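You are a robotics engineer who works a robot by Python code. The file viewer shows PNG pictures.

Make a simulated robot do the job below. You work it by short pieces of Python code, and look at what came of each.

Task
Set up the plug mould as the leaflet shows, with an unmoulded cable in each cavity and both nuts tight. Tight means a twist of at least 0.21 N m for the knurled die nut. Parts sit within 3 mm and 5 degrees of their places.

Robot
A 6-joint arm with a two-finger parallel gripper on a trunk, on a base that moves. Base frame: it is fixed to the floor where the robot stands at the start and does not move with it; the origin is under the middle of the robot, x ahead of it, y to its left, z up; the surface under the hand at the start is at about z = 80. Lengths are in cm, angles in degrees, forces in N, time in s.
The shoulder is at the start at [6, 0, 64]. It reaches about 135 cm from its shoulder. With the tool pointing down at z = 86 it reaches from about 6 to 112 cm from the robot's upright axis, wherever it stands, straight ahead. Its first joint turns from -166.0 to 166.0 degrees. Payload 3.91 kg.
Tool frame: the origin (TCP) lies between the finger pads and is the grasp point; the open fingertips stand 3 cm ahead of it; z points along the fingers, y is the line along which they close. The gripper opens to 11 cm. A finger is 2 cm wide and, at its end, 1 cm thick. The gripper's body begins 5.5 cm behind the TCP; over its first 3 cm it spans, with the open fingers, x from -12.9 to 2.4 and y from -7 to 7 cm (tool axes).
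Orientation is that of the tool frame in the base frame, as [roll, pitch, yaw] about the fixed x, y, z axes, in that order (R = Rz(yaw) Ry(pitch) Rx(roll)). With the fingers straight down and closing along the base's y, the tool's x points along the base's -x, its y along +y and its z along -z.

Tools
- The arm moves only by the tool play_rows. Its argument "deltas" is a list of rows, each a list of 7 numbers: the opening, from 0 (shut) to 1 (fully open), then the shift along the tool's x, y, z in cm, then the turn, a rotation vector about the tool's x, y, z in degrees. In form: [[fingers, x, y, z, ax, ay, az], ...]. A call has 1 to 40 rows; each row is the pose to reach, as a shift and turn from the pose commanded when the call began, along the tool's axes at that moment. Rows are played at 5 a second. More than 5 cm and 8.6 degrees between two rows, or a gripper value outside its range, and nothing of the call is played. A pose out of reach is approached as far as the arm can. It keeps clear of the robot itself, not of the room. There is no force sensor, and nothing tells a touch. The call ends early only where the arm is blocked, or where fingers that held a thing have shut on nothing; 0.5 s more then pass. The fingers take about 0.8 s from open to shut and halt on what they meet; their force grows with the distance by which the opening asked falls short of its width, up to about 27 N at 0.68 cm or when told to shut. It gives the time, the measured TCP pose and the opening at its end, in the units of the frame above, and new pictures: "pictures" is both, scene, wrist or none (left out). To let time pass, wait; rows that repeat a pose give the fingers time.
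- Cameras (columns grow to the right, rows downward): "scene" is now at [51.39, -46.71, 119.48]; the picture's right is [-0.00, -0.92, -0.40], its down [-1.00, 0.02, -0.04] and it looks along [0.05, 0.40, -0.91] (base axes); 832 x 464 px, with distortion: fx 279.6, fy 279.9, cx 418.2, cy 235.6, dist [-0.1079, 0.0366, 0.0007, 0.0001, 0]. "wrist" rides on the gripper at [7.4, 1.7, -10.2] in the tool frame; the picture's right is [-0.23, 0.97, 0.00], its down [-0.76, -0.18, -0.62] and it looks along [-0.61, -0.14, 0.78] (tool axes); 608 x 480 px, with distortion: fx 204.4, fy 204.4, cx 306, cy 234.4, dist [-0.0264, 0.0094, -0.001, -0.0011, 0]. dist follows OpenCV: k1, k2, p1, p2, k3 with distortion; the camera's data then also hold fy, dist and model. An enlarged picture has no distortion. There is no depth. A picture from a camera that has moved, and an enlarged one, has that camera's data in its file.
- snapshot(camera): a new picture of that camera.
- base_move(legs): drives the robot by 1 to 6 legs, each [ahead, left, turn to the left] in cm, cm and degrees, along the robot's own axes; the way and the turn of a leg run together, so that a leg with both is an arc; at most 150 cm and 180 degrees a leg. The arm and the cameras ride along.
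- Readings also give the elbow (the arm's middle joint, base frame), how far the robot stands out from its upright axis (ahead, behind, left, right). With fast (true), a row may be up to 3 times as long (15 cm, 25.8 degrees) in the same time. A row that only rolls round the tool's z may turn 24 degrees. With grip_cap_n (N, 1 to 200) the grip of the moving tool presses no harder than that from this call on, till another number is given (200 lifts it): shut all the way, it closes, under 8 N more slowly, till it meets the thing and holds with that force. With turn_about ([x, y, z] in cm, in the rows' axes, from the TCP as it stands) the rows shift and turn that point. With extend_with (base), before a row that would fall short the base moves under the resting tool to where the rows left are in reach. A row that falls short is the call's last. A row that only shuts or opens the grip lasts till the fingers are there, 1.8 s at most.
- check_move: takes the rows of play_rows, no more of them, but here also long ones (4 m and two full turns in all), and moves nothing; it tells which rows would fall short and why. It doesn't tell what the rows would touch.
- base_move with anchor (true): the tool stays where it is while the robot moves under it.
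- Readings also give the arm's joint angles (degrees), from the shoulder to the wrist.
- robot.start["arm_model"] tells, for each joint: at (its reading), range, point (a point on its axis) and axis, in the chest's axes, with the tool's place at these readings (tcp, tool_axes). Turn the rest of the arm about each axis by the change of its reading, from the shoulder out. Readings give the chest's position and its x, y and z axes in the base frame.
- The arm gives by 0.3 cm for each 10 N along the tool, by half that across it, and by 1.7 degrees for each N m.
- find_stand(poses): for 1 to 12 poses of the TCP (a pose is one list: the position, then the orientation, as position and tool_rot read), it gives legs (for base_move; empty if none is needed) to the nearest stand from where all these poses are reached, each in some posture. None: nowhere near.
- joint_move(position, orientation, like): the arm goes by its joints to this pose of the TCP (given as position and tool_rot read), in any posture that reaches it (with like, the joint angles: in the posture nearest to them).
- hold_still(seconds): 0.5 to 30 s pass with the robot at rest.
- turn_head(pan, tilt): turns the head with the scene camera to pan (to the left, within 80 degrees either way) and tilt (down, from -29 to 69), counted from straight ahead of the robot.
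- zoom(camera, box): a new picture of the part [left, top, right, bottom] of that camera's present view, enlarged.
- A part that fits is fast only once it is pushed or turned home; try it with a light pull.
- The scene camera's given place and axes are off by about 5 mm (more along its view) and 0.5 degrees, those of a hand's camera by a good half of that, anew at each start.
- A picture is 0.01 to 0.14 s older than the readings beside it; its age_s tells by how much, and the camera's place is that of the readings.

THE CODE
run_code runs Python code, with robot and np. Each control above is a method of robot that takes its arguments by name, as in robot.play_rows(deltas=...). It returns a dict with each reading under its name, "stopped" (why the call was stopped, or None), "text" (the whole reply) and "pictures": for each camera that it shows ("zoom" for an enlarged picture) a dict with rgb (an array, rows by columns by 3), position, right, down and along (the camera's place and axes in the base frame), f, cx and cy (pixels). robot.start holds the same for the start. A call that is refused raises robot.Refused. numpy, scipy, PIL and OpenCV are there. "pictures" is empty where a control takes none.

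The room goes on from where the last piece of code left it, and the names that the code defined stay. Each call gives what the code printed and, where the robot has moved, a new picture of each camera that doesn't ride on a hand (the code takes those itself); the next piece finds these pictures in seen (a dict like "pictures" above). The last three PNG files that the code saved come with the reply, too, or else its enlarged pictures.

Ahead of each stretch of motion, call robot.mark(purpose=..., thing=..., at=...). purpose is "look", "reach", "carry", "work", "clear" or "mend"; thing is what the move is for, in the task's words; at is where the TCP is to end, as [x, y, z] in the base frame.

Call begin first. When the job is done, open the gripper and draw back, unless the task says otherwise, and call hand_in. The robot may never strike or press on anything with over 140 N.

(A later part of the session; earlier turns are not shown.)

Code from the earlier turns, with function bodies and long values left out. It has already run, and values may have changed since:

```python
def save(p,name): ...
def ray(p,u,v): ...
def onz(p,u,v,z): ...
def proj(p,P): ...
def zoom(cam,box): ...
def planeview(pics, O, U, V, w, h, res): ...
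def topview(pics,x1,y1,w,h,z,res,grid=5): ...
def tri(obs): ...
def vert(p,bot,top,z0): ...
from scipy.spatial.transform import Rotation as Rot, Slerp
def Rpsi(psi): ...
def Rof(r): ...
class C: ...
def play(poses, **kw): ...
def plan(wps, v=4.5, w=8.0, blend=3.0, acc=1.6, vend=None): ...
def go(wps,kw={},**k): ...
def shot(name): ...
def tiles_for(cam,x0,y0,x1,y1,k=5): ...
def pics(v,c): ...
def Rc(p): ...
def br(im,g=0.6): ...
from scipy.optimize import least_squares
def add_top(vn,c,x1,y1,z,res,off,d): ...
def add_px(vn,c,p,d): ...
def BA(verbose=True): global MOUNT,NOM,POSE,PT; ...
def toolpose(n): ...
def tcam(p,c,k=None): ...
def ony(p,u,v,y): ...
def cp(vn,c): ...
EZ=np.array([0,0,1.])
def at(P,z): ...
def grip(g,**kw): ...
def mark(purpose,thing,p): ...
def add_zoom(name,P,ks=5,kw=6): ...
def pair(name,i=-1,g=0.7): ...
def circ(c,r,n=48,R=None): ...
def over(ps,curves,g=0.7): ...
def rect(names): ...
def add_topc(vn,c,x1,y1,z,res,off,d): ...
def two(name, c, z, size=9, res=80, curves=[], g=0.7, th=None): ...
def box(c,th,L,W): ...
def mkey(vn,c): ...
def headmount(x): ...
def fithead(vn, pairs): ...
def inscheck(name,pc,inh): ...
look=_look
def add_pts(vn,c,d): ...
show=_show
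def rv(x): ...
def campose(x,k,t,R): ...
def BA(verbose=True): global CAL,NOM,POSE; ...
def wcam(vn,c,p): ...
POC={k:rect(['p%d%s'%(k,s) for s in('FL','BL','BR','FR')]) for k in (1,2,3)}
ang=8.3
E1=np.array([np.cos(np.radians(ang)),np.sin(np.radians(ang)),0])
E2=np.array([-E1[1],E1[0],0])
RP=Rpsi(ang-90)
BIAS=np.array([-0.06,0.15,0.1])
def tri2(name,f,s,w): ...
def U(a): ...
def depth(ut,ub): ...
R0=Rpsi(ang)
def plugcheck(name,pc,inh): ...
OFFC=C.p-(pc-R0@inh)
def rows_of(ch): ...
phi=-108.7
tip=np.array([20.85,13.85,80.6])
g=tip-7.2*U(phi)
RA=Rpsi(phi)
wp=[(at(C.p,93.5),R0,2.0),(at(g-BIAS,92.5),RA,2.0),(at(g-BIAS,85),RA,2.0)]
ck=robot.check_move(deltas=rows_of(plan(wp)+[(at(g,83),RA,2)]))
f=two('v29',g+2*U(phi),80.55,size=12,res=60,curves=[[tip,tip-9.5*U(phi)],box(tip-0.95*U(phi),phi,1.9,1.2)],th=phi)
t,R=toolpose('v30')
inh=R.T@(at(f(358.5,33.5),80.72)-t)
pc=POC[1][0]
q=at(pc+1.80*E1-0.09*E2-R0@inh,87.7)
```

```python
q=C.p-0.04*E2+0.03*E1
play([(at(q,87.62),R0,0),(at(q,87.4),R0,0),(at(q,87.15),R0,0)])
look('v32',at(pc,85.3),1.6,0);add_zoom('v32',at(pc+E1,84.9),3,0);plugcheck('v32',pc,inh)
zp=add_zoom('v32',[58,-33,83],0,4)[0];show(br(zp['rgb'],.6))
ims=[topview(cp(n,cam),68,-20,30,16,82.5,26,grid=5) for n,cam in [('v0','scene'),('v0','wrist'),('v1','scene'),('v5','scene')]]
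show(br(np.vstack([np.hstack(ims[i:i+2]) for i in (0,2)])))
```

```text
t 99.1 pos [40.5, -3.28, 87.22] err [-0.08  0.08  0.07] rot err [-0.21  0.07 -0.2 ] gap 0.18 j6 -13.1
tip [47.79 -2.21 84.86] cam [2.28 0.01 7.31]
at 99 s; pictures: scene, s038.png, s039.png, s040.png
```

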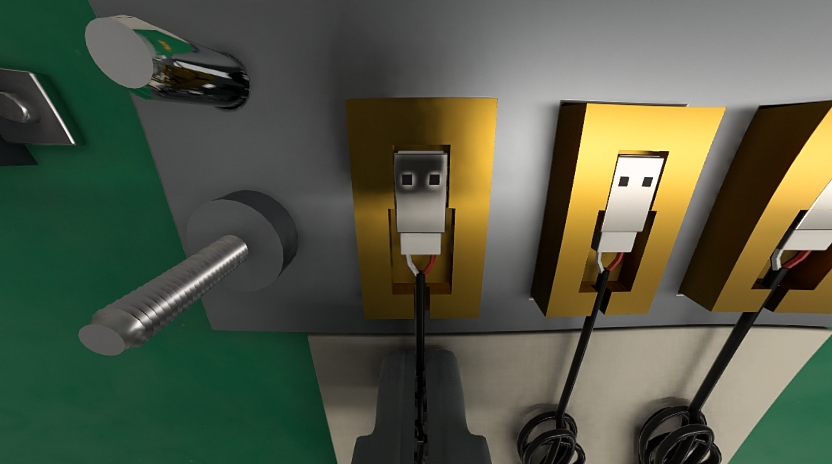

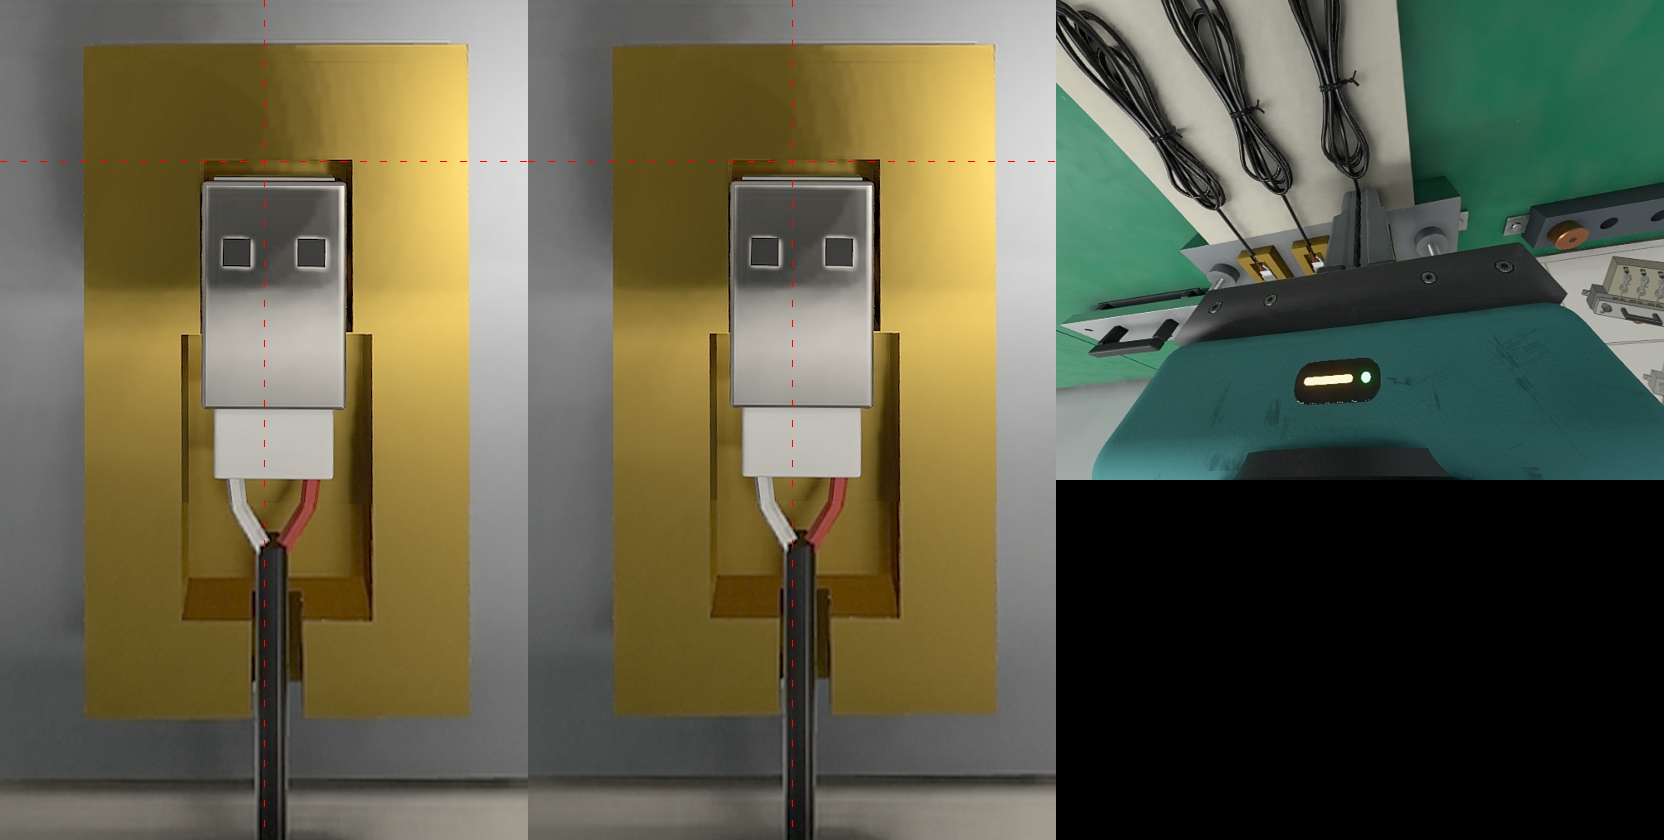

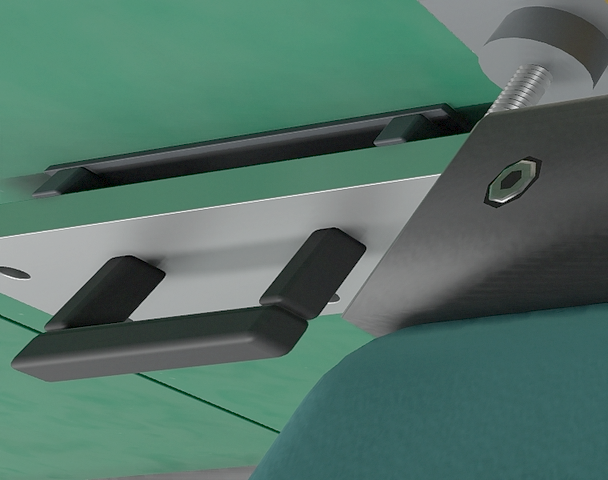

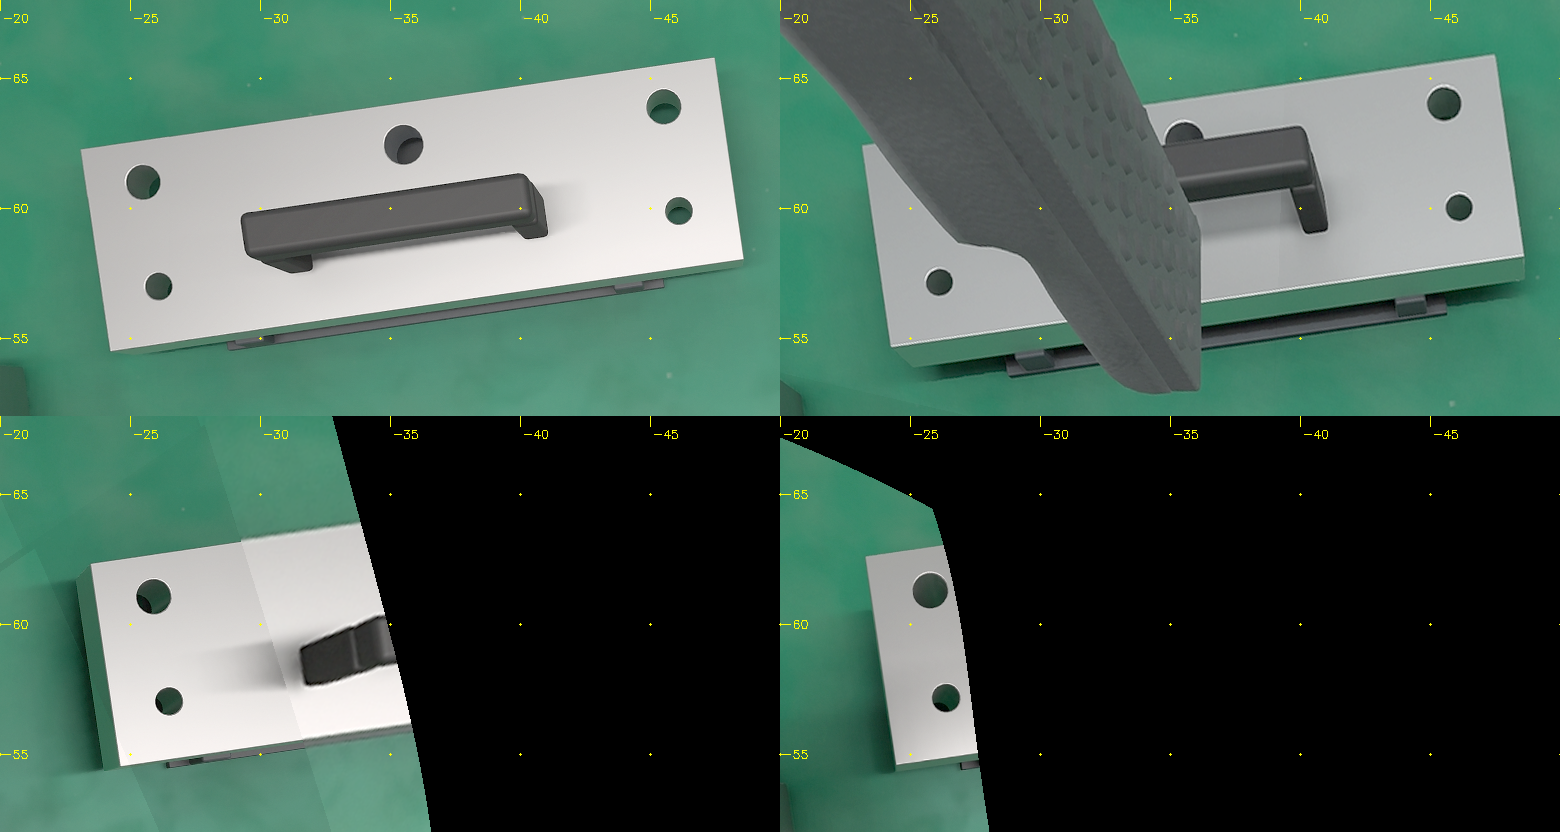

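```python
def trip(L):
    A=np.zeros((3,3));b=np.zeros(3);Ms=[]
    for c,P in L:
        d=P-c;d/=np.linalg.norm(d);M=np.eye(3)-np.outer(d,d);A+=M;b+=M@c;Ms.append((M,c))
    X=np.linalg.solve(A,b);return X,np.array([np.linalg.norm(M@(X-c)) for M,c in Ms])
def tp_(n,cam,u,v): return cp(n,cam)[0]['position'],np.array([68-(v%416)/26,-20-(u%780)/26,82.5])
print(trip([tp_('v0','scene',143,182),tp_('v1','scene',153.5,596),tp_('v5','scene',930,590)]))
hs=trip([tp_('v0','scene',158.5,286),tp_('v0','wrist',939,281.5),tp_('v1','scene',169,701),tp_('v5','scene',946,697.5)]);print(hs)
print(trip([tp_('v0','scene',663.5,106.5),tp_('v0','wrist',1444,103)]))
print(trip([tp_('v0','scene',679,211),tp_('v0','wrist',1459,207)]))
print('handle corner',trip([tp_('v0','scene',526,174),tp_('v0','wrist',1305,126)]))
def onz2(L,z): c,P=L;return c+(P-c)*(z-c[2])/(P[2]-c[2])
zt=hs[0][2]
PL={k:onz2(tp_('v0','scene',*uv),zt) for k,uv in dict(pL=(143,182),sL=(158.5,286),pR=(663.5,106.5),sR=(679,211),sp=(403.5,144.5),BL=(81,150),BR=(714,58),FR=(743,259),FL=(110,351)).items()}
o=(PL['sL']+PL['sR'])/2;d=PL['sL']-PL['sR'];print(o,np.linalg.norm(d),np.degrees(np.arctan2(-d[0],d[1])))
for k in PL: print(k,(PL[k]-o)@E1,(PL[k]-o)@E2)
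c,P=tp_('v1','scene',103,769);print('bottom',c+(P-c)*np.linalg.norm((PL['FL']-c)[:2])/np.linalg.norm((P-c)[:2]))
for uv in[(241,215),(526,174),(533,216),(247,258)]: h=onz2(tp_('v0','scene',*uv),85.7);print((h-o)@E1,(h-o)@E2)
def on_e1(p,u,v,e): d=ray(p,u,v);X=p['position']+d*((o+e*E1-p['position'])@E1)/(d@E1);return (X-o)@E2,X[2]
print([on_e1(zp,*uv,-0.6) for uv in[(150,322),(130,352),(120,258)]])
```

```text
(array([ 60.92, -25.71,  82.91]), array([0.03, 0.01, 0.02]))
(array([ 56.96, -26.31,  82.89]), array([0.02, 0.01, 0.  , 0.03]))
(array([ 63.8 , -45.55,  82.82]), array([0.02, 0.02]))
(array([ 59.81, -46.13,  82.86]), array([0.01, 0.01]))
handle corner (array([ 60.26, -40.98,  86.56]), array([0.03, 0.03]))
[ 58.37 -36.22  82.89] 20.018127755502345 8.19943968962578
pL 4.020167164307414 10.021404957621849
sL 0.01756698419866213 10.00904846176546
pR 4.003866975194063 -9.999439517168437
sR -0.017566984198669235 -10.009048461765458
sp 4.00122640447907 0.0029396062143919334
BL 5.566225394643121 12.180950308236689
BR 5.553240888544999 -12.168163697008787
FR -2.177296356659291 -12.156007289216689
FL -2.164311850561162 12.19310671602879
bottom [ 54.55 -24.44  81.29]
1.4464110366119922 5.295735026740092
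1.4263147195047505 -4.838779955657844
-0.07205978214557175 -4.869180674923174
-0.08171125478005788 5.305244029155176
[(np.float64(0.7252428632359241), np.float64(85.84651903985655)), (np.float64(1.0191390314524547), np.float64(86.78470764559617)), (np.float64(-3.631172595587138), np.float64(83.23193795595924))]
at 99 s; pictures: none, as the robot has not moved
```

```python
hg=o+0.45*E1;RA=Rpsi(8.2-90)
mark('clear','third cable',at(C.p,93));grip(2.0)
look('v33',at(pc,85.3),1.6,0);add_zoom('v33',at(pc+E1,84.9),3,0);plugcheck('v33',pc,inh)
mark('reach','top plate',at(hg,87.5))
go([(at(C.p,94.5),R0,2.0),(at(hg-BIAS,94.5),RA,3.5),(at(hg-BIAS,90.3),RA,3.5)],blend=3)
look('v34',at(hg,86.5),2.5,4)
for s in(1,-1):
    for e in (0,4): add_zoom('v34',o+s*10*E2+e*E1,*((0,5) if s>0 else (4,0)))
f=two('v34',hg,86.5,size=12,res=60,curves=[box(hg,8.2,1.5,9.9)],th=8.2);print(toolpose('v34')[0],hg)
f2_=two('v34',o+2*E1,82.89,size=25,res=30,curves=[circ(o+s*10*E2+e*E1,r) for s in(1,-1) for e,r in((0,.52),(4,.66))],th=8.2)
```

```text
t 99.6 pos [40.49, -3.3, 87.22] err [-0.09  0.06  0.07] rot err [-0.21  0.07 -0.3 ] gap 1.96 j6 -13.2
tip [47.78 -2.24 84.86] cam [ 2.26 -0.01  7.31]
t 103.6 pos [58.64, -36.16, 90.49] err [-0.24  0.14  0.19] rot err [ 0.11 -0.08 -0.2 ] gap 3.56 j6 47.3
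[ 58.63 -36.18  90.47] [ 58.82 -36.15  82.89]
at 104 s; pictures: scene, s041.png, s042.png, s043.png
```

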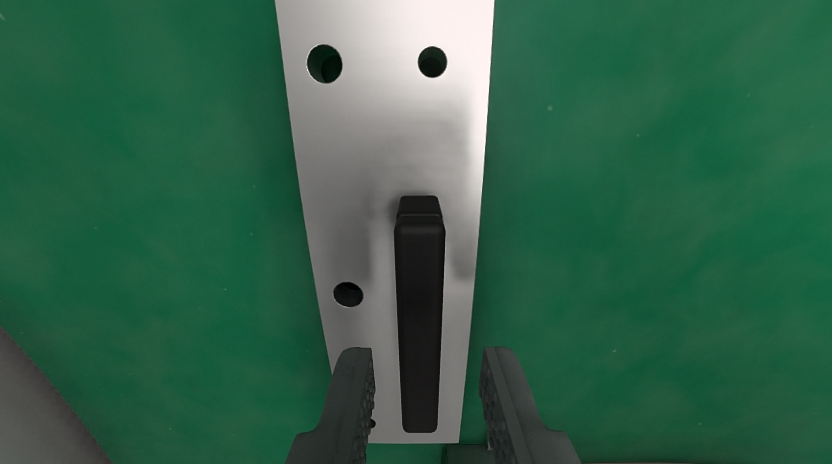

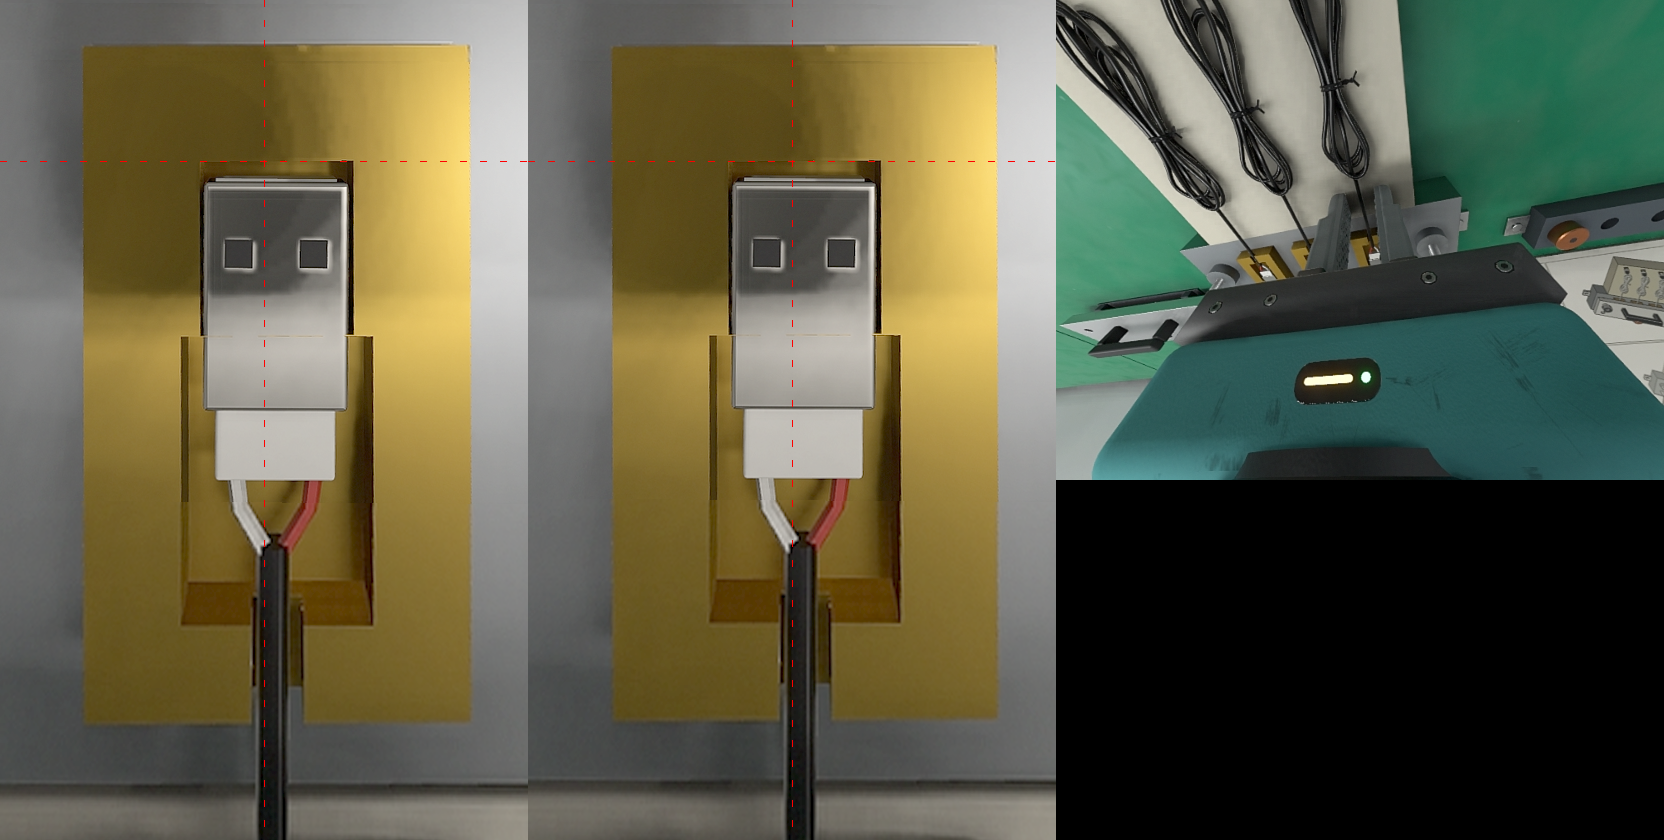

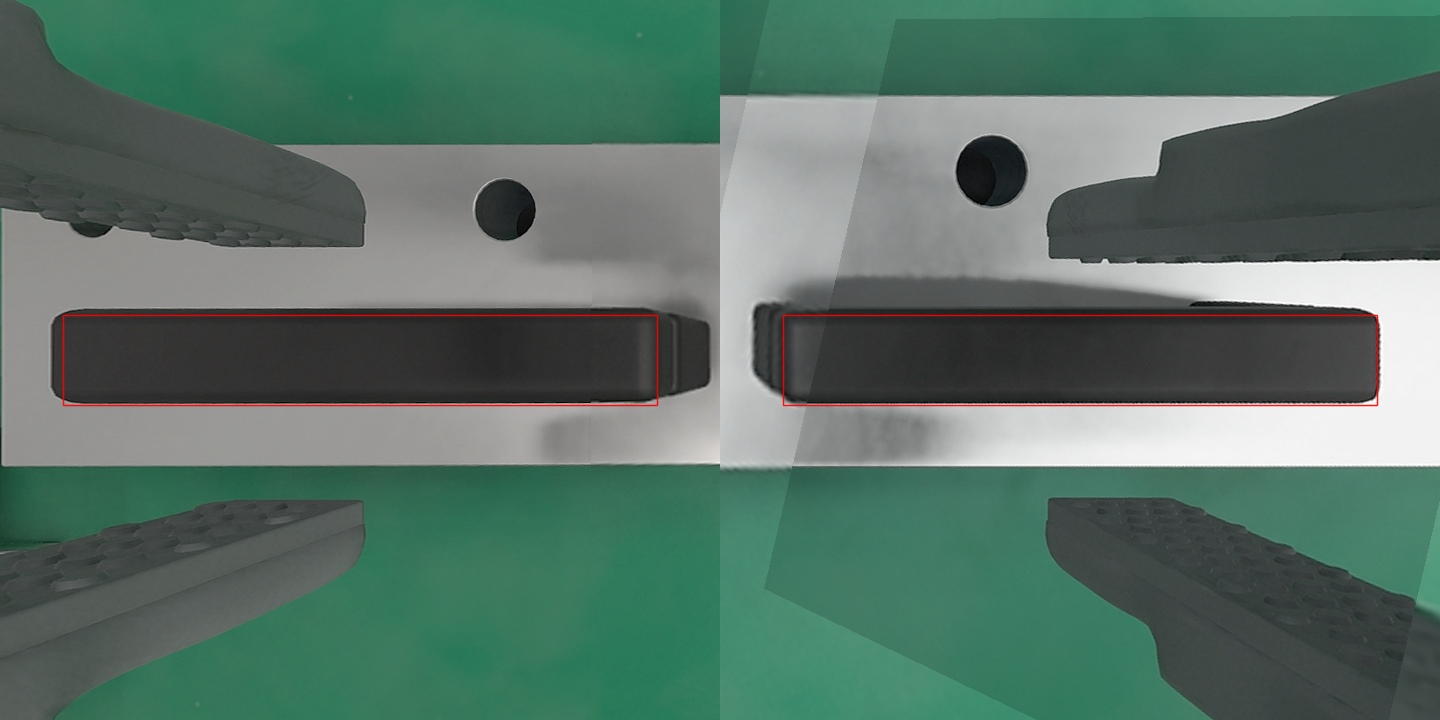

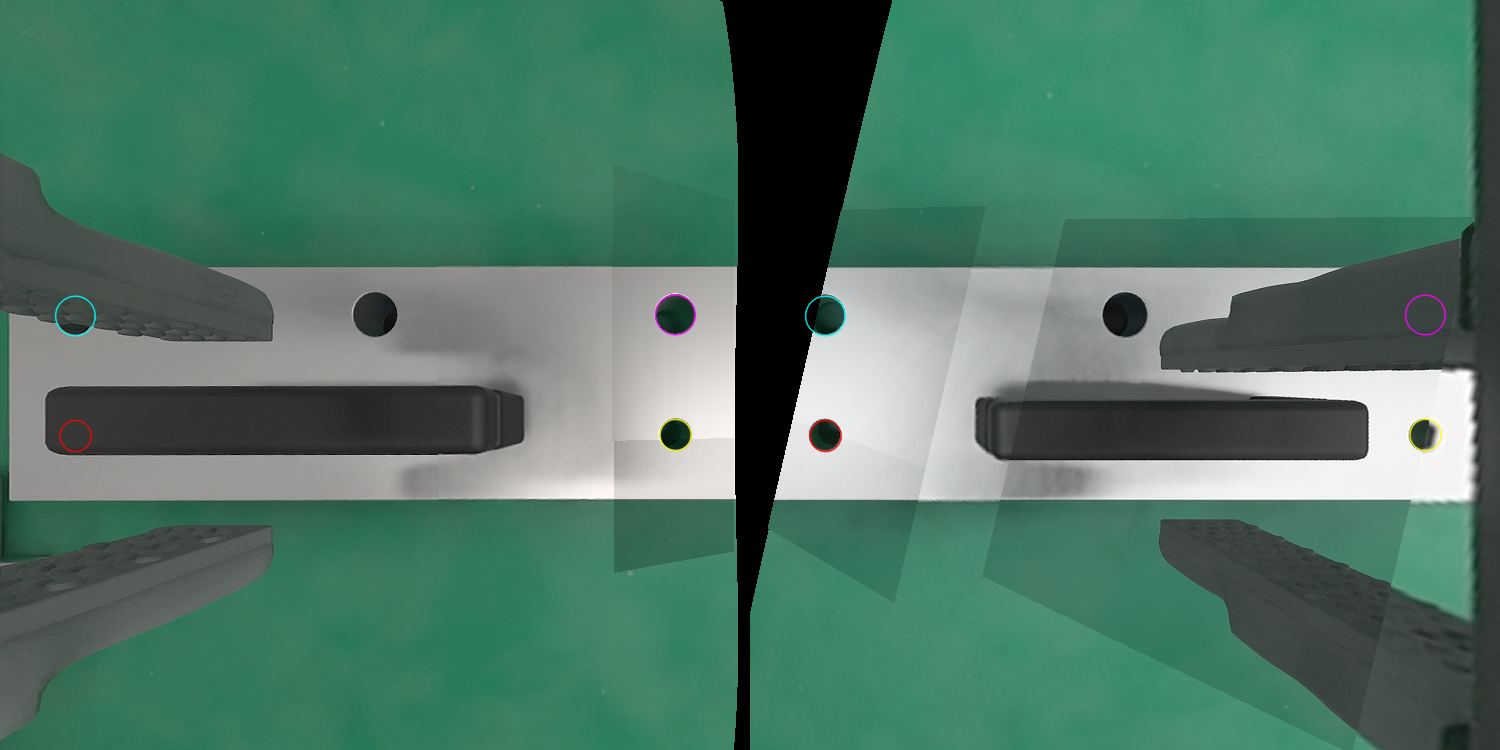

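```python
q=C.p+[0.22,0.03,0]
mark('reach','top plate',at(q,87.5))
go([(at(q,87.4),RA,3.2)],v=1.5,acc=0.7);grip(0)
look('v35',at(hg,86.5),0,0);t,R=toolpose('v35');PLT=R.T@(o-t);print(PLT)
mark('carry','top plate',[46.7,-7.5,91.1])
go([(at(C.p,91),RA,0)],v=2,acc=0.8)
def platelook(name):
    look(name,C.p-1*EZ,2.5,4);t,R=toolpose(name);oo=t+R@PLT;e2=R[:,0];e1=R[:,1];print('o',oo,'e1',e1,'e2',e2)
    ps=[]
    ps+=add_zoom(name,oo+10*e2,0,6);ps+=add_zoom(name,oo-10*e2+2*e1,3,0);ps2=add_zoom(name,oo+4*e1,6,6)
    cv=[circ(oo+s*10*e2+e*e1,r) for s in(1,-1) for e,r in((0,.52),(4,.66))]+[circ(oo+4*e1,.73)]
    over(ps,cv);over(ps2[::-1],cv);return ps,ps2[::-1],oo
ps,ps2,oo=platelook('v36')
```

```text
t 105.0 pos [59.01, -36.07, 87.37] err [-0.09  0.2  -0.03] rot err [ 0.2   0.03 -0.2 ] gap 3.27 j6 47.5
t 105.8 pos [58.98, -36.08, 87.34] err [-0.12  0.19 -0.06] rot err [-0.11  0.08 -0.1 ] gap 1.58 j6 47.6
[ 0.02 -0.65  4.59]
t 107.8 pos [59.06, -35.98, 91.15] err [-0.04  0.29  0.15] rot err [-0.01  0.1  -0.1 ] gap 1.58 j6 47.5
o [ 58.4  -36.17  86.58] e1 [ 0.99  0.14 -0.  ] e2 [-0.14  0.99  0.  ]
at 108 s; pictures: scene, s044.png, s045.png
```

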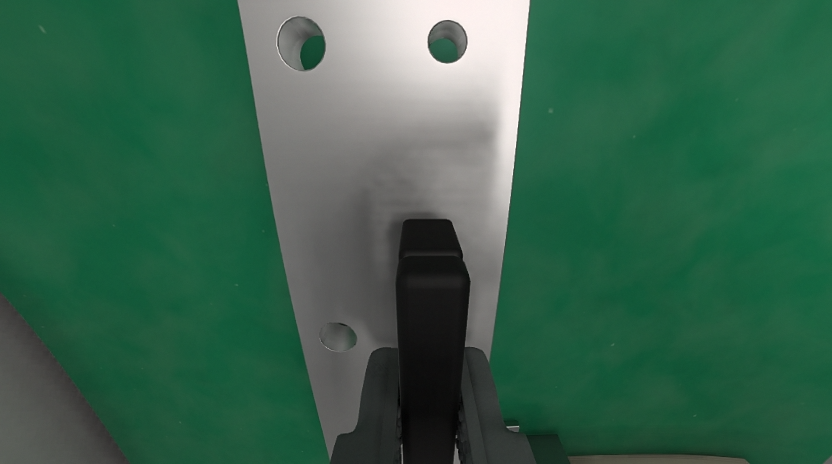

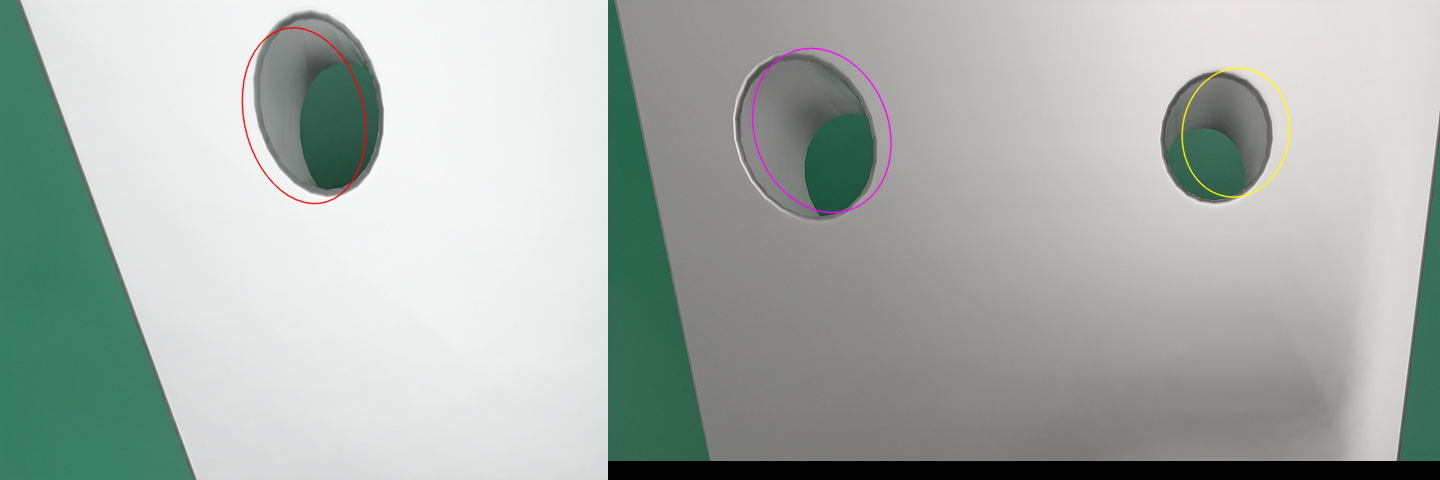

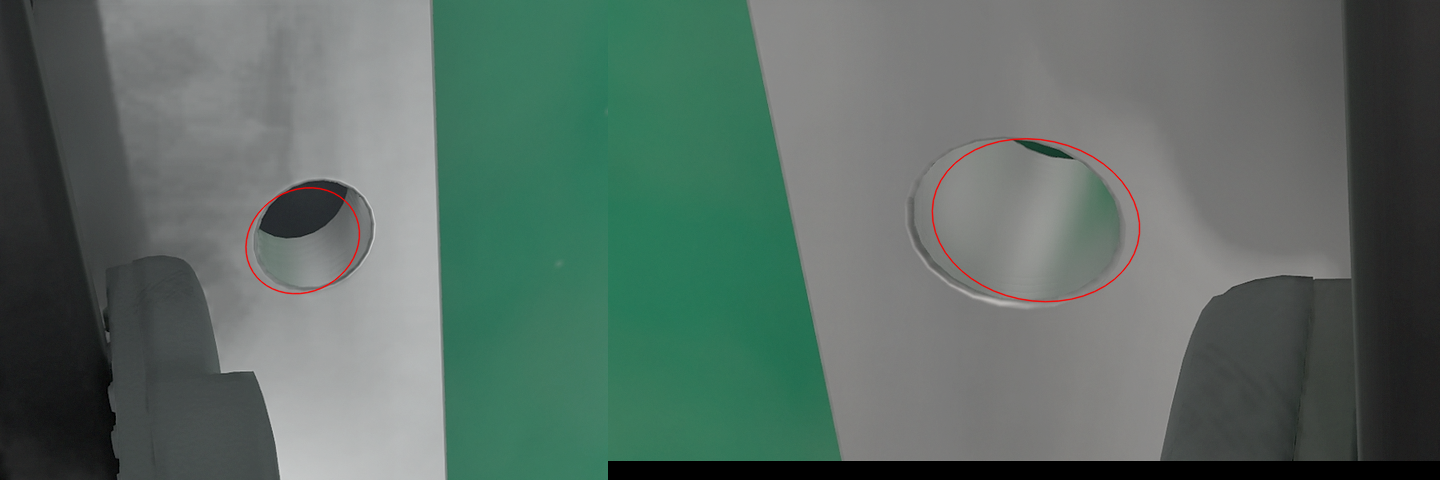

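```python
def fitplate(name,L):
    t,R=toolpose(name)
    def res(x):
        r=[]
        for p,uv,q in L:
            X=t+R@(x[:3]+rv(x[3:])@np.array(q));d=ray(p,*uv);w=X-p['position'];r+=list(w-d*(w@d))
        return r
    s=least_squares(res,np.r_[PLT,0,0,0]);print(s.x,np.abs(s.fun).max());return s.x
x=fitplate('v36',[(ps[0],(319,103),(10,0,0)),(ps[1],(197,136),(-10,4,0)),(ps[1],(609,137),(-10,0,0)),(ps2[0],(314,235),(0,4,0)),(ps2[1],(408,223),(0,4,0))])
PLT=x[:3];SM=(PT['studL']+PT['studR'])/2;d=PT['studL']-PT['studR'];print(SM,np.degrees(np.arctan2(-d[0],d[1])))
RB=Rpsi(8.24-90+0.1+x[5]);q=at(SM-RB@PLT-[-0.03,0.15,0],94.8)
go([(at(C.p,96.5),RA,0),(at(q,96.5),RB,0),(q,RB,0)],v=3.5,acc=1.0,vend=0.7,blend=3)
def studlook(name):
    look(name,C.p-1*EZ,0,0);t,R=toolpose(name);oo=t+R@PLT;Q=R@rv(x[3:]);e2=Q[:,0];e1=Q[:,1];e3=Q[:,2]
    print('o',oo,'L',PT['studL']-(oo+10*e2+1.6*e3),'R',PT['studR']-(oo-10*e2+1.6*e3))
    ps=add_zoom(name,oo+10*e2,0,6)+add_zoom(name,oo-10*e2+2*e1,3,0)
    over(ps,[c for s,k in((1,'studL'),(-1,'studR')) for c in(circ(oo+s*10*e2,.53),circ(oo+s*10*e2+1.6*e3,.5),circ(PT[k],.3),circ(at(PT['hole'+k[-1]],86.34),.45))]);return ps
ps=studlook('v37')
```

```text
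[ 0.06 -0.49  4.55  1.09 -0.14 -0.03] 0.017066354000169204
[46.15 -7.62 88.19] 8.24743255321085
t 112.3 pos [46.52, -7.57, 94.82] err [-0.15  0.18  0.02] rot err [ 0.   -0.   -0.21] gap 1.58 j6 71.1
o [46.01 -7.67 90.32] L [ 0.14  0.07 -0.53] R [ 0.19  0.06 -0.53]
at 112 s; pictures: scene, s046.png
```

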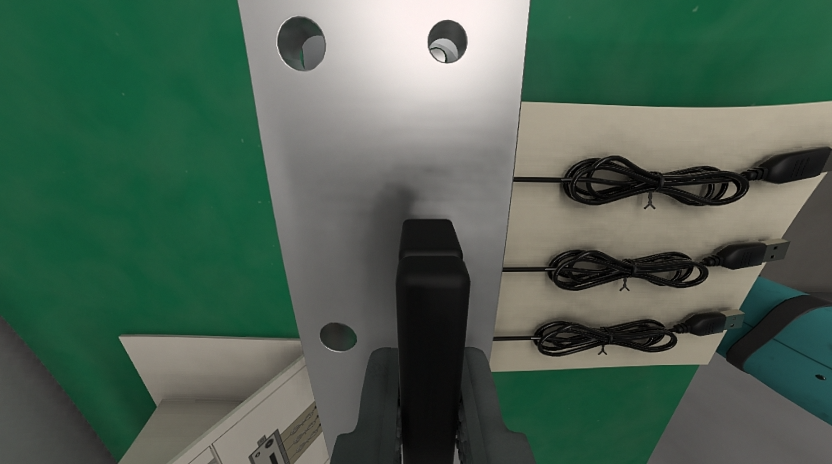

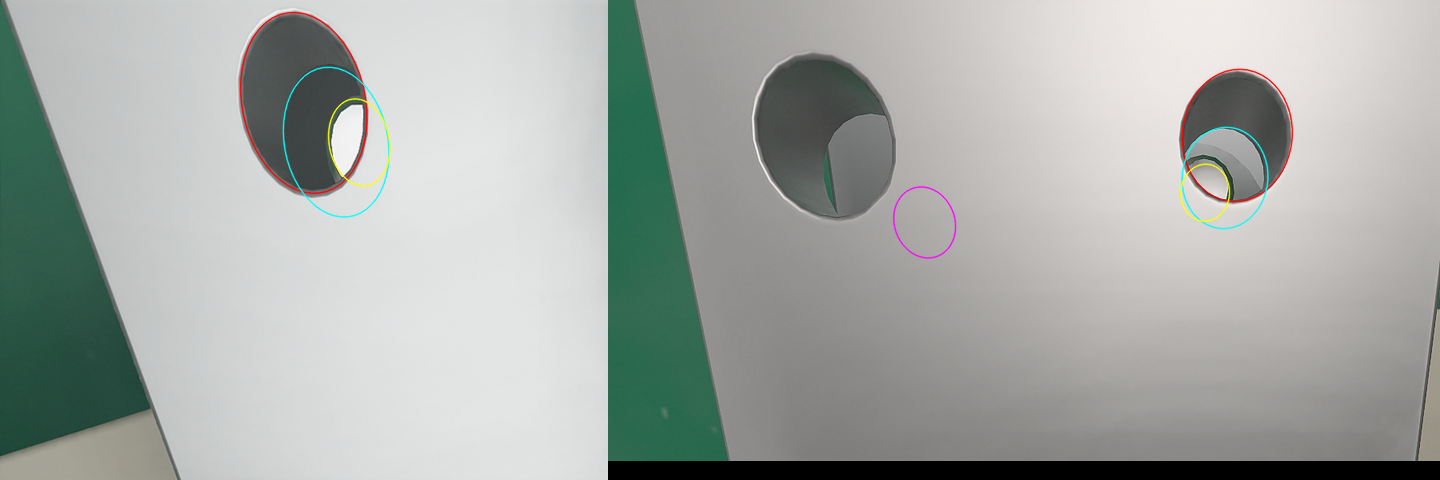

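```python
RB2=rv([0,0,0.12])@RB@rv([-1.0,0,0]);pv=PLT+[0,0,1.6];q=C.p+RB@pv-RB2@pv+[0.14,0.05,0];print(q-C.p)
go([(at(q,94.55),RB2,0),(at(q,92.65),RB2,0)],v=0.7,acc=0.25)
ps=studlook('v38')
```

```text
[0.03 0.04 0.01]
t 114.0 pos [46.75, -7.58, 92.68] err [0.05 0.14 0.03] rot err [-0.11  0.08 -0.33] gap 1.58 j6 71.1
o [46.27 -7.57 88.13] L [-0.14 -0.04  1.67] R [-0.09 -0.05  1.65]
at 114 s; pictures: scene, s047.png
```

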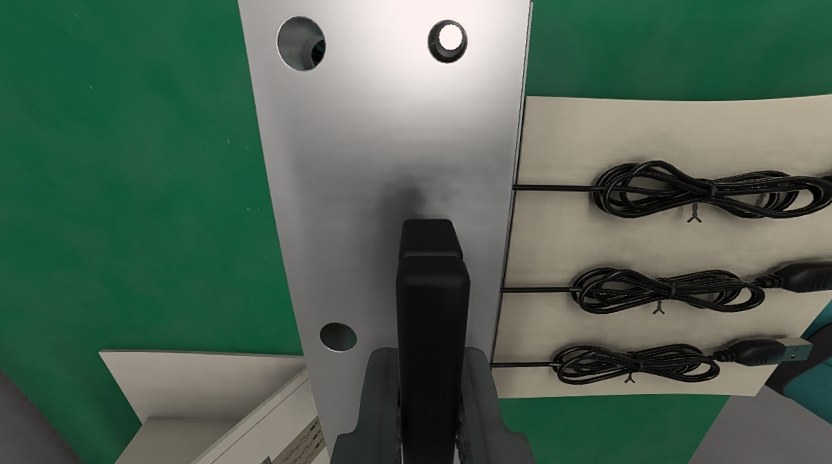

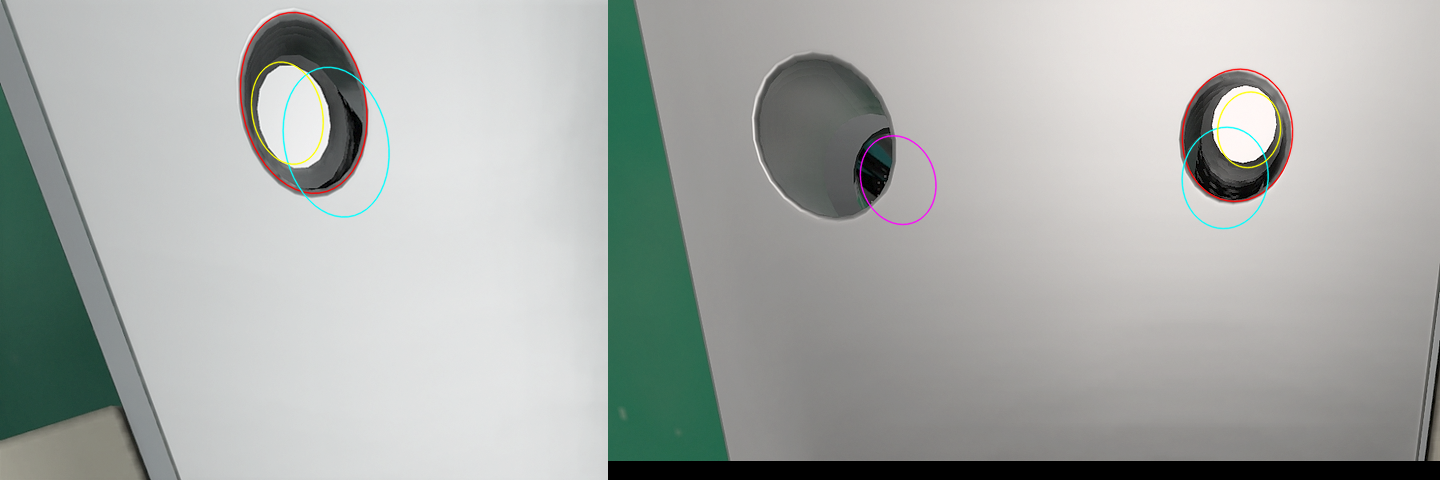

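```python
q=C.p+[-0.06,-0.02,0]
mark('work','top plate',at(q,91.0))
go([(at(q,90.75),RB2,0)],v=0.6,acc=0.25)
ps=studlook('v39')
sp=at(SM+4*E1,86.49);z2=add_zoom('v39',sp,6,6);over(z2,[circ(sp,.73)])
```

```text
t 115.4 pos [46.6, -7.68, 91.12] err [-0.04  0.06  0.37] rot err [-0.03  0.2  -0.23] gap 1.58 j6 71.0
o [46.14 -7.66 86.64] L [0.01 0.05 3.15] R [0.03 0.04 3.15]
at 115 s; pictures: scene, s048.png, s049.png
```

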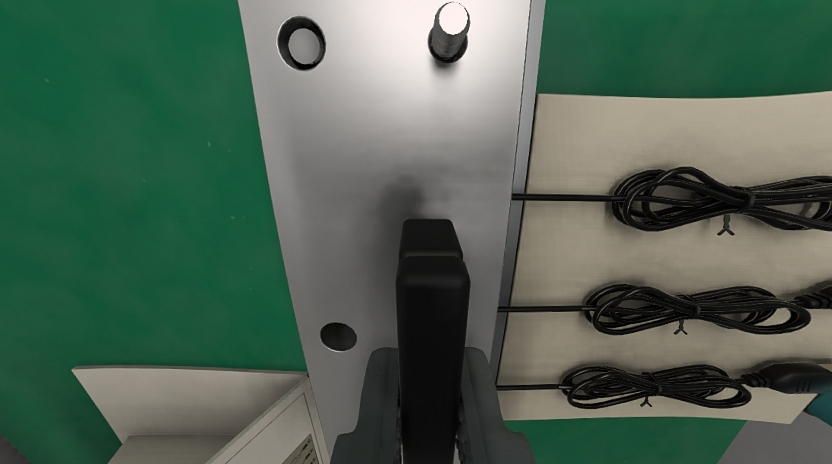

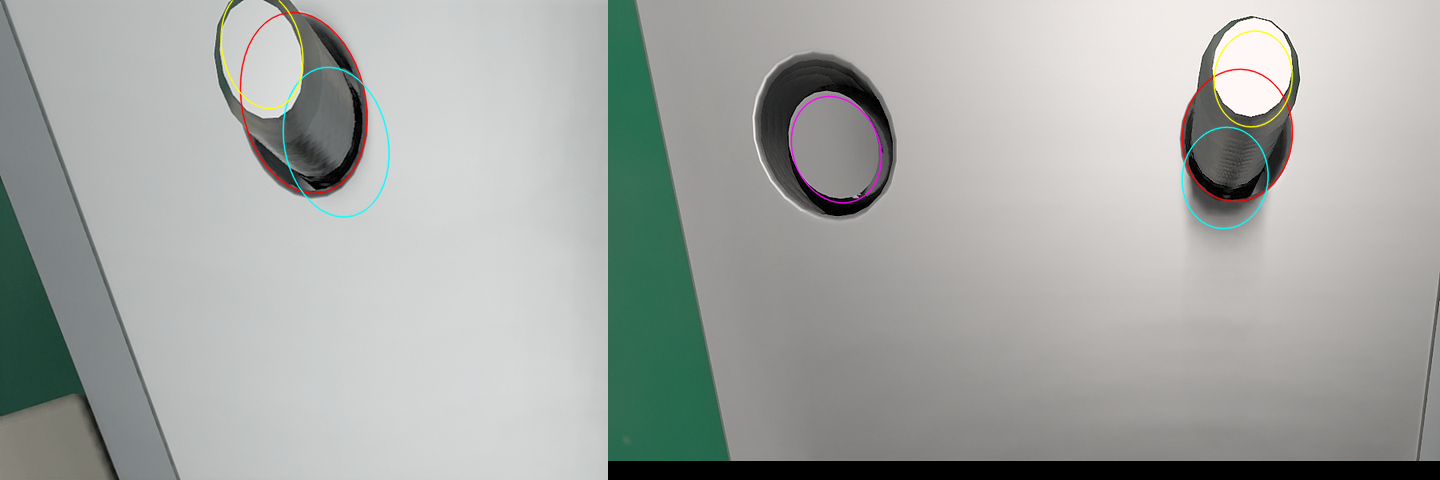

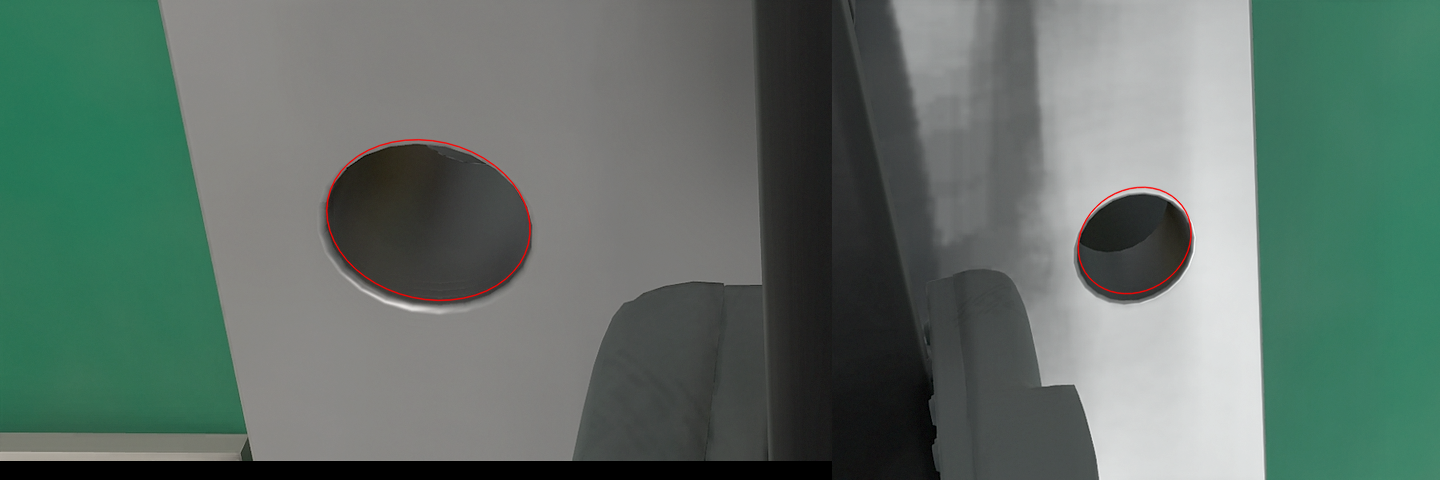

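```python
mark('clear','top plate',at(C.p,96));grip(3.5)
ps=studlook('v40');z2=add_zoom('v40',sp,6,6);over(z2,[circ(sp,.73)])
```

```text
t 116.0 pos [46.55, -7.58, 90.81] err [-0.09  0.16  0.06] rot err [-0.08 -0.11 -0.33] gap 3.48 j6 70.8
o [46.11 -7.62 86.24] L [0.01 0.01 3.56] R [ 0.06 -0.    3.55]
at 116 s; pictures: scene, s050.png, s051.png
```

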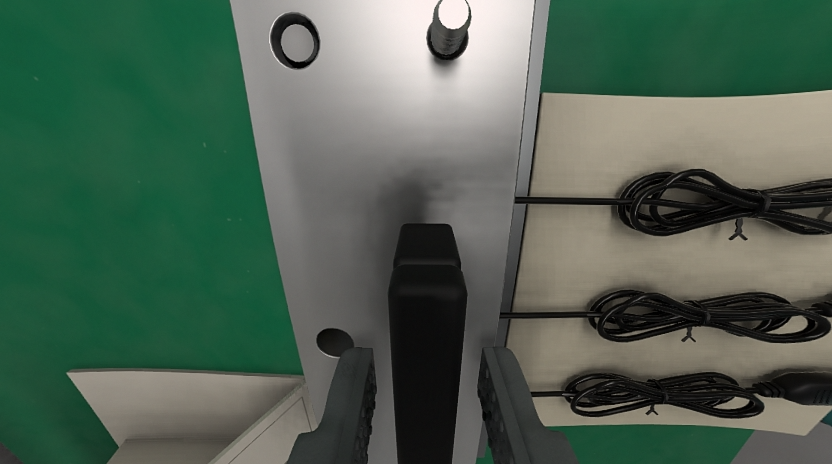

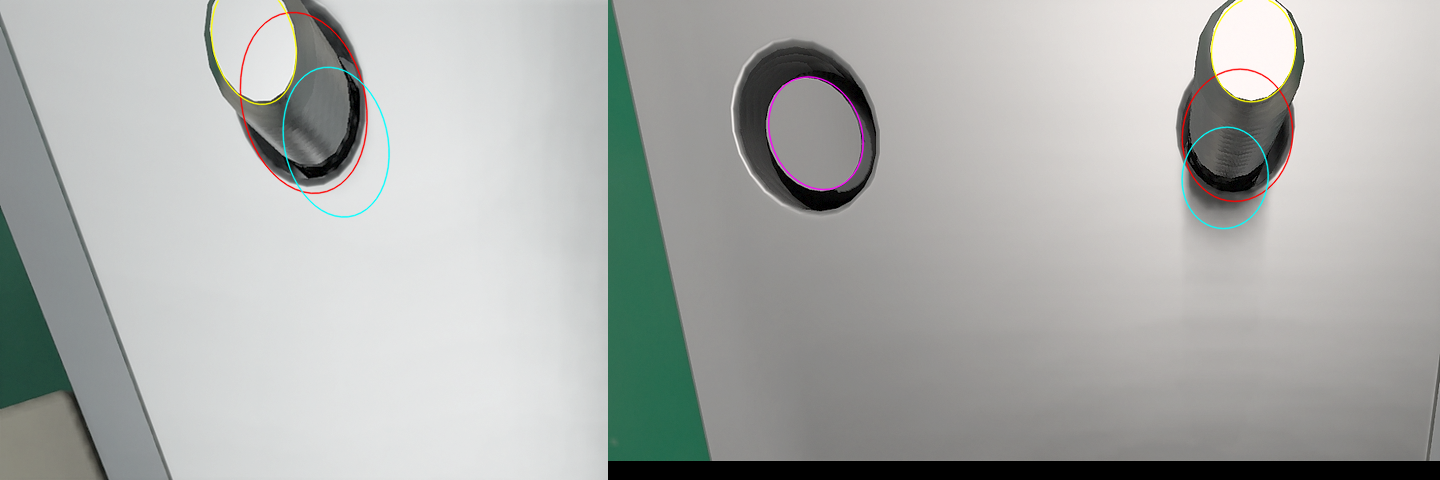

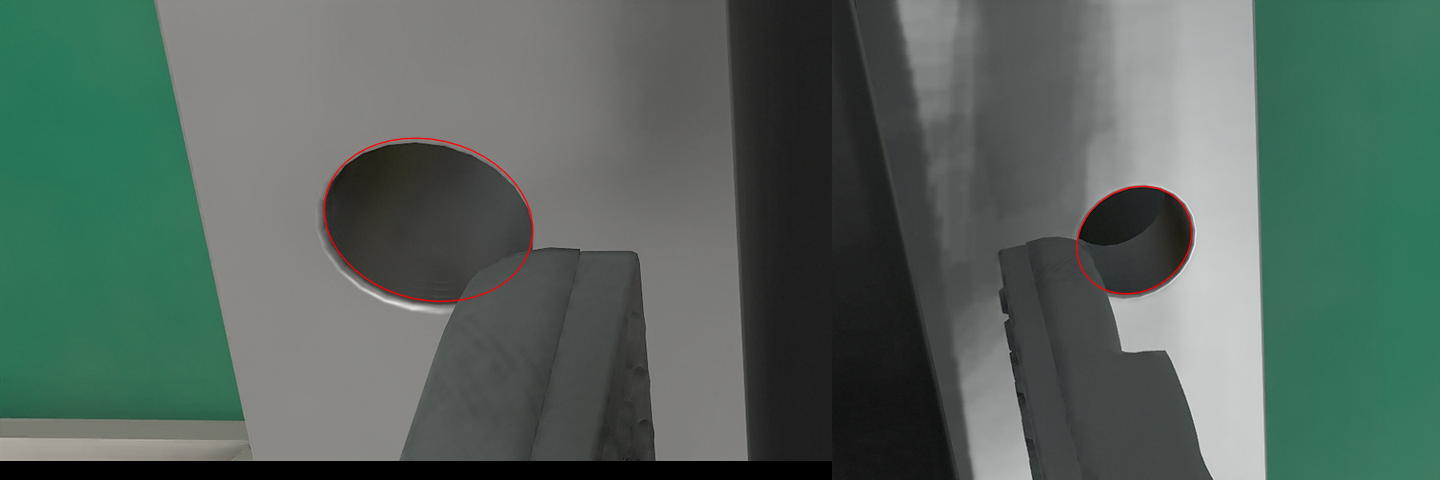

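```python
sp=tri([(z2[0],427,226),(z2[1],303,241)])[0];print(sp)
c=PT['bush']
mark('reach','sprue bush',at(c,85.35))
go([(at(C.p,96),RP,3.5),(at(c-BIAS,95.5),RP,4),(at(c-BIAS,87.5),RP,4)],blend=2.5)
look('v41',c,4,5);f=two('v41',c,83.43,size=6,res=100,curves=[circ(c,1.15)],th=ang);print(toolpose('v41')[0],c)
```

```text
[50.11 -7.03 86.52]
t 118.8 pos [46.47, 15.49, 87.57] err [ 0.01 -0.02  0.07] rot err [-0.18 -0.13 -0.1 ] gap 4.07 j6 103.2
[46.5  15.55 87.62] [46.4  15.66 83.43]
at 119 s; pictures: scene, s052.png
```

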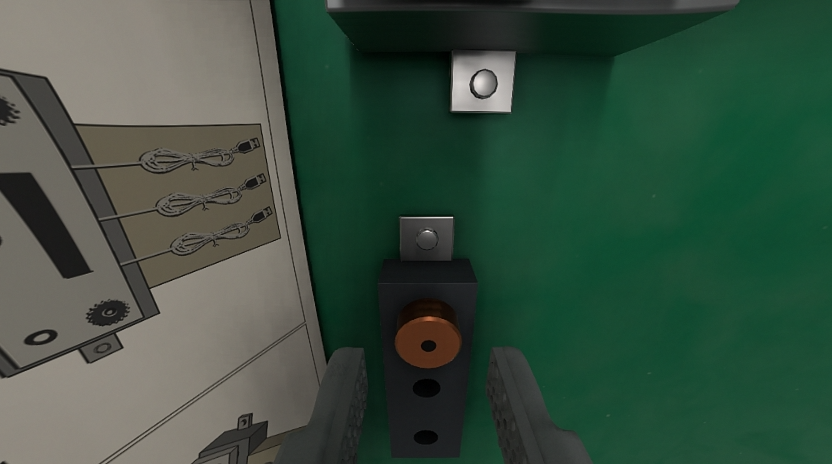

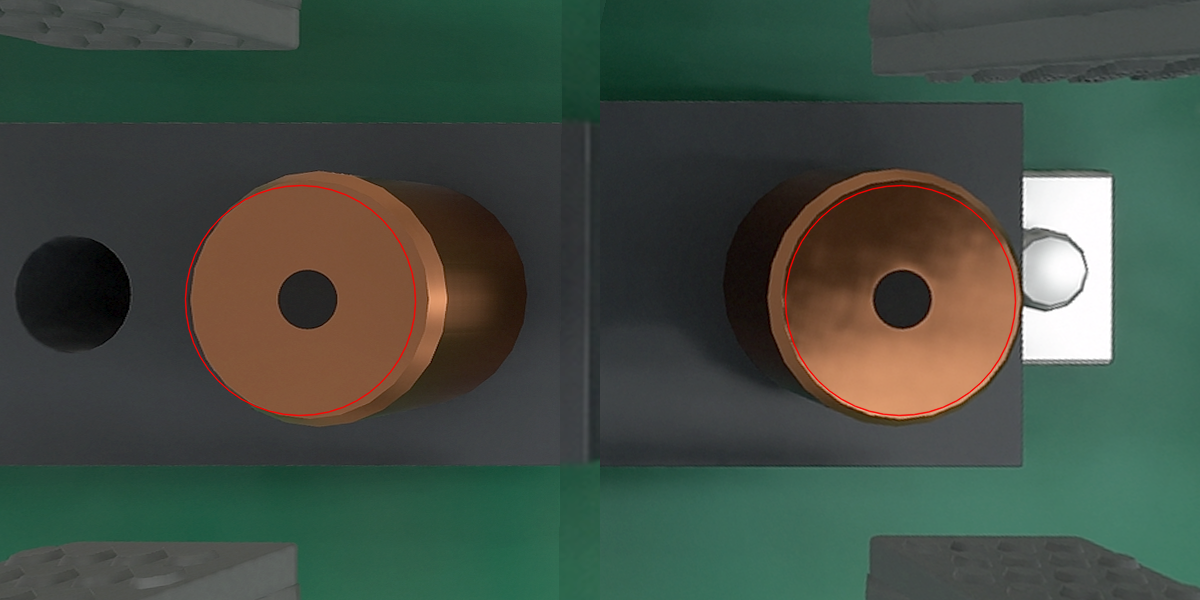

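```python
q=C.p+[-0.07,0.03,0]
go([(at(q,85.25),RP,4)],v=1.5,acc=0.6);grip(0)
q=at(sp-[-0.02,0.14,0],92.1)
mark('carry','sprue bush',at(q,89.8))
go([(at(C.p,97),RP,0),(at(q,97),Rpsi(ang-12),0),(q,R0,0)],blend=2.5,vend=1.0)
look('v42',at(sp,88),4,5);a,b=pair('v42');print(proj(a,sp),proj(b,sp)+[832,0],toolpose('v42')[0])
```

```text
t 120.1 pos [46.39, 15.83, 85.29] err [0.   0.29 0.04] rot err [-0.18 -0.13 -0.1 ] gap 4.07 j6 103.5
t 120.6 pos [46.41, 15.84, 85.29] err [0.02 0.3  0.04] rot err [-0.18 -0.13 -0.1 ] gap 2.51 j6 103.5
t 124.6 pos [49.99, -7.0, 92.07] err [-0.14  0.17 -0.03] rot err [-0.06 -0.31 -0.1 ] gap 2.51 j6 -17.1
[414.39 124.88] [1135.46  198.97] [50.03 -7.02 92.13]
at 125 s; pictures: scene, s053.png
```

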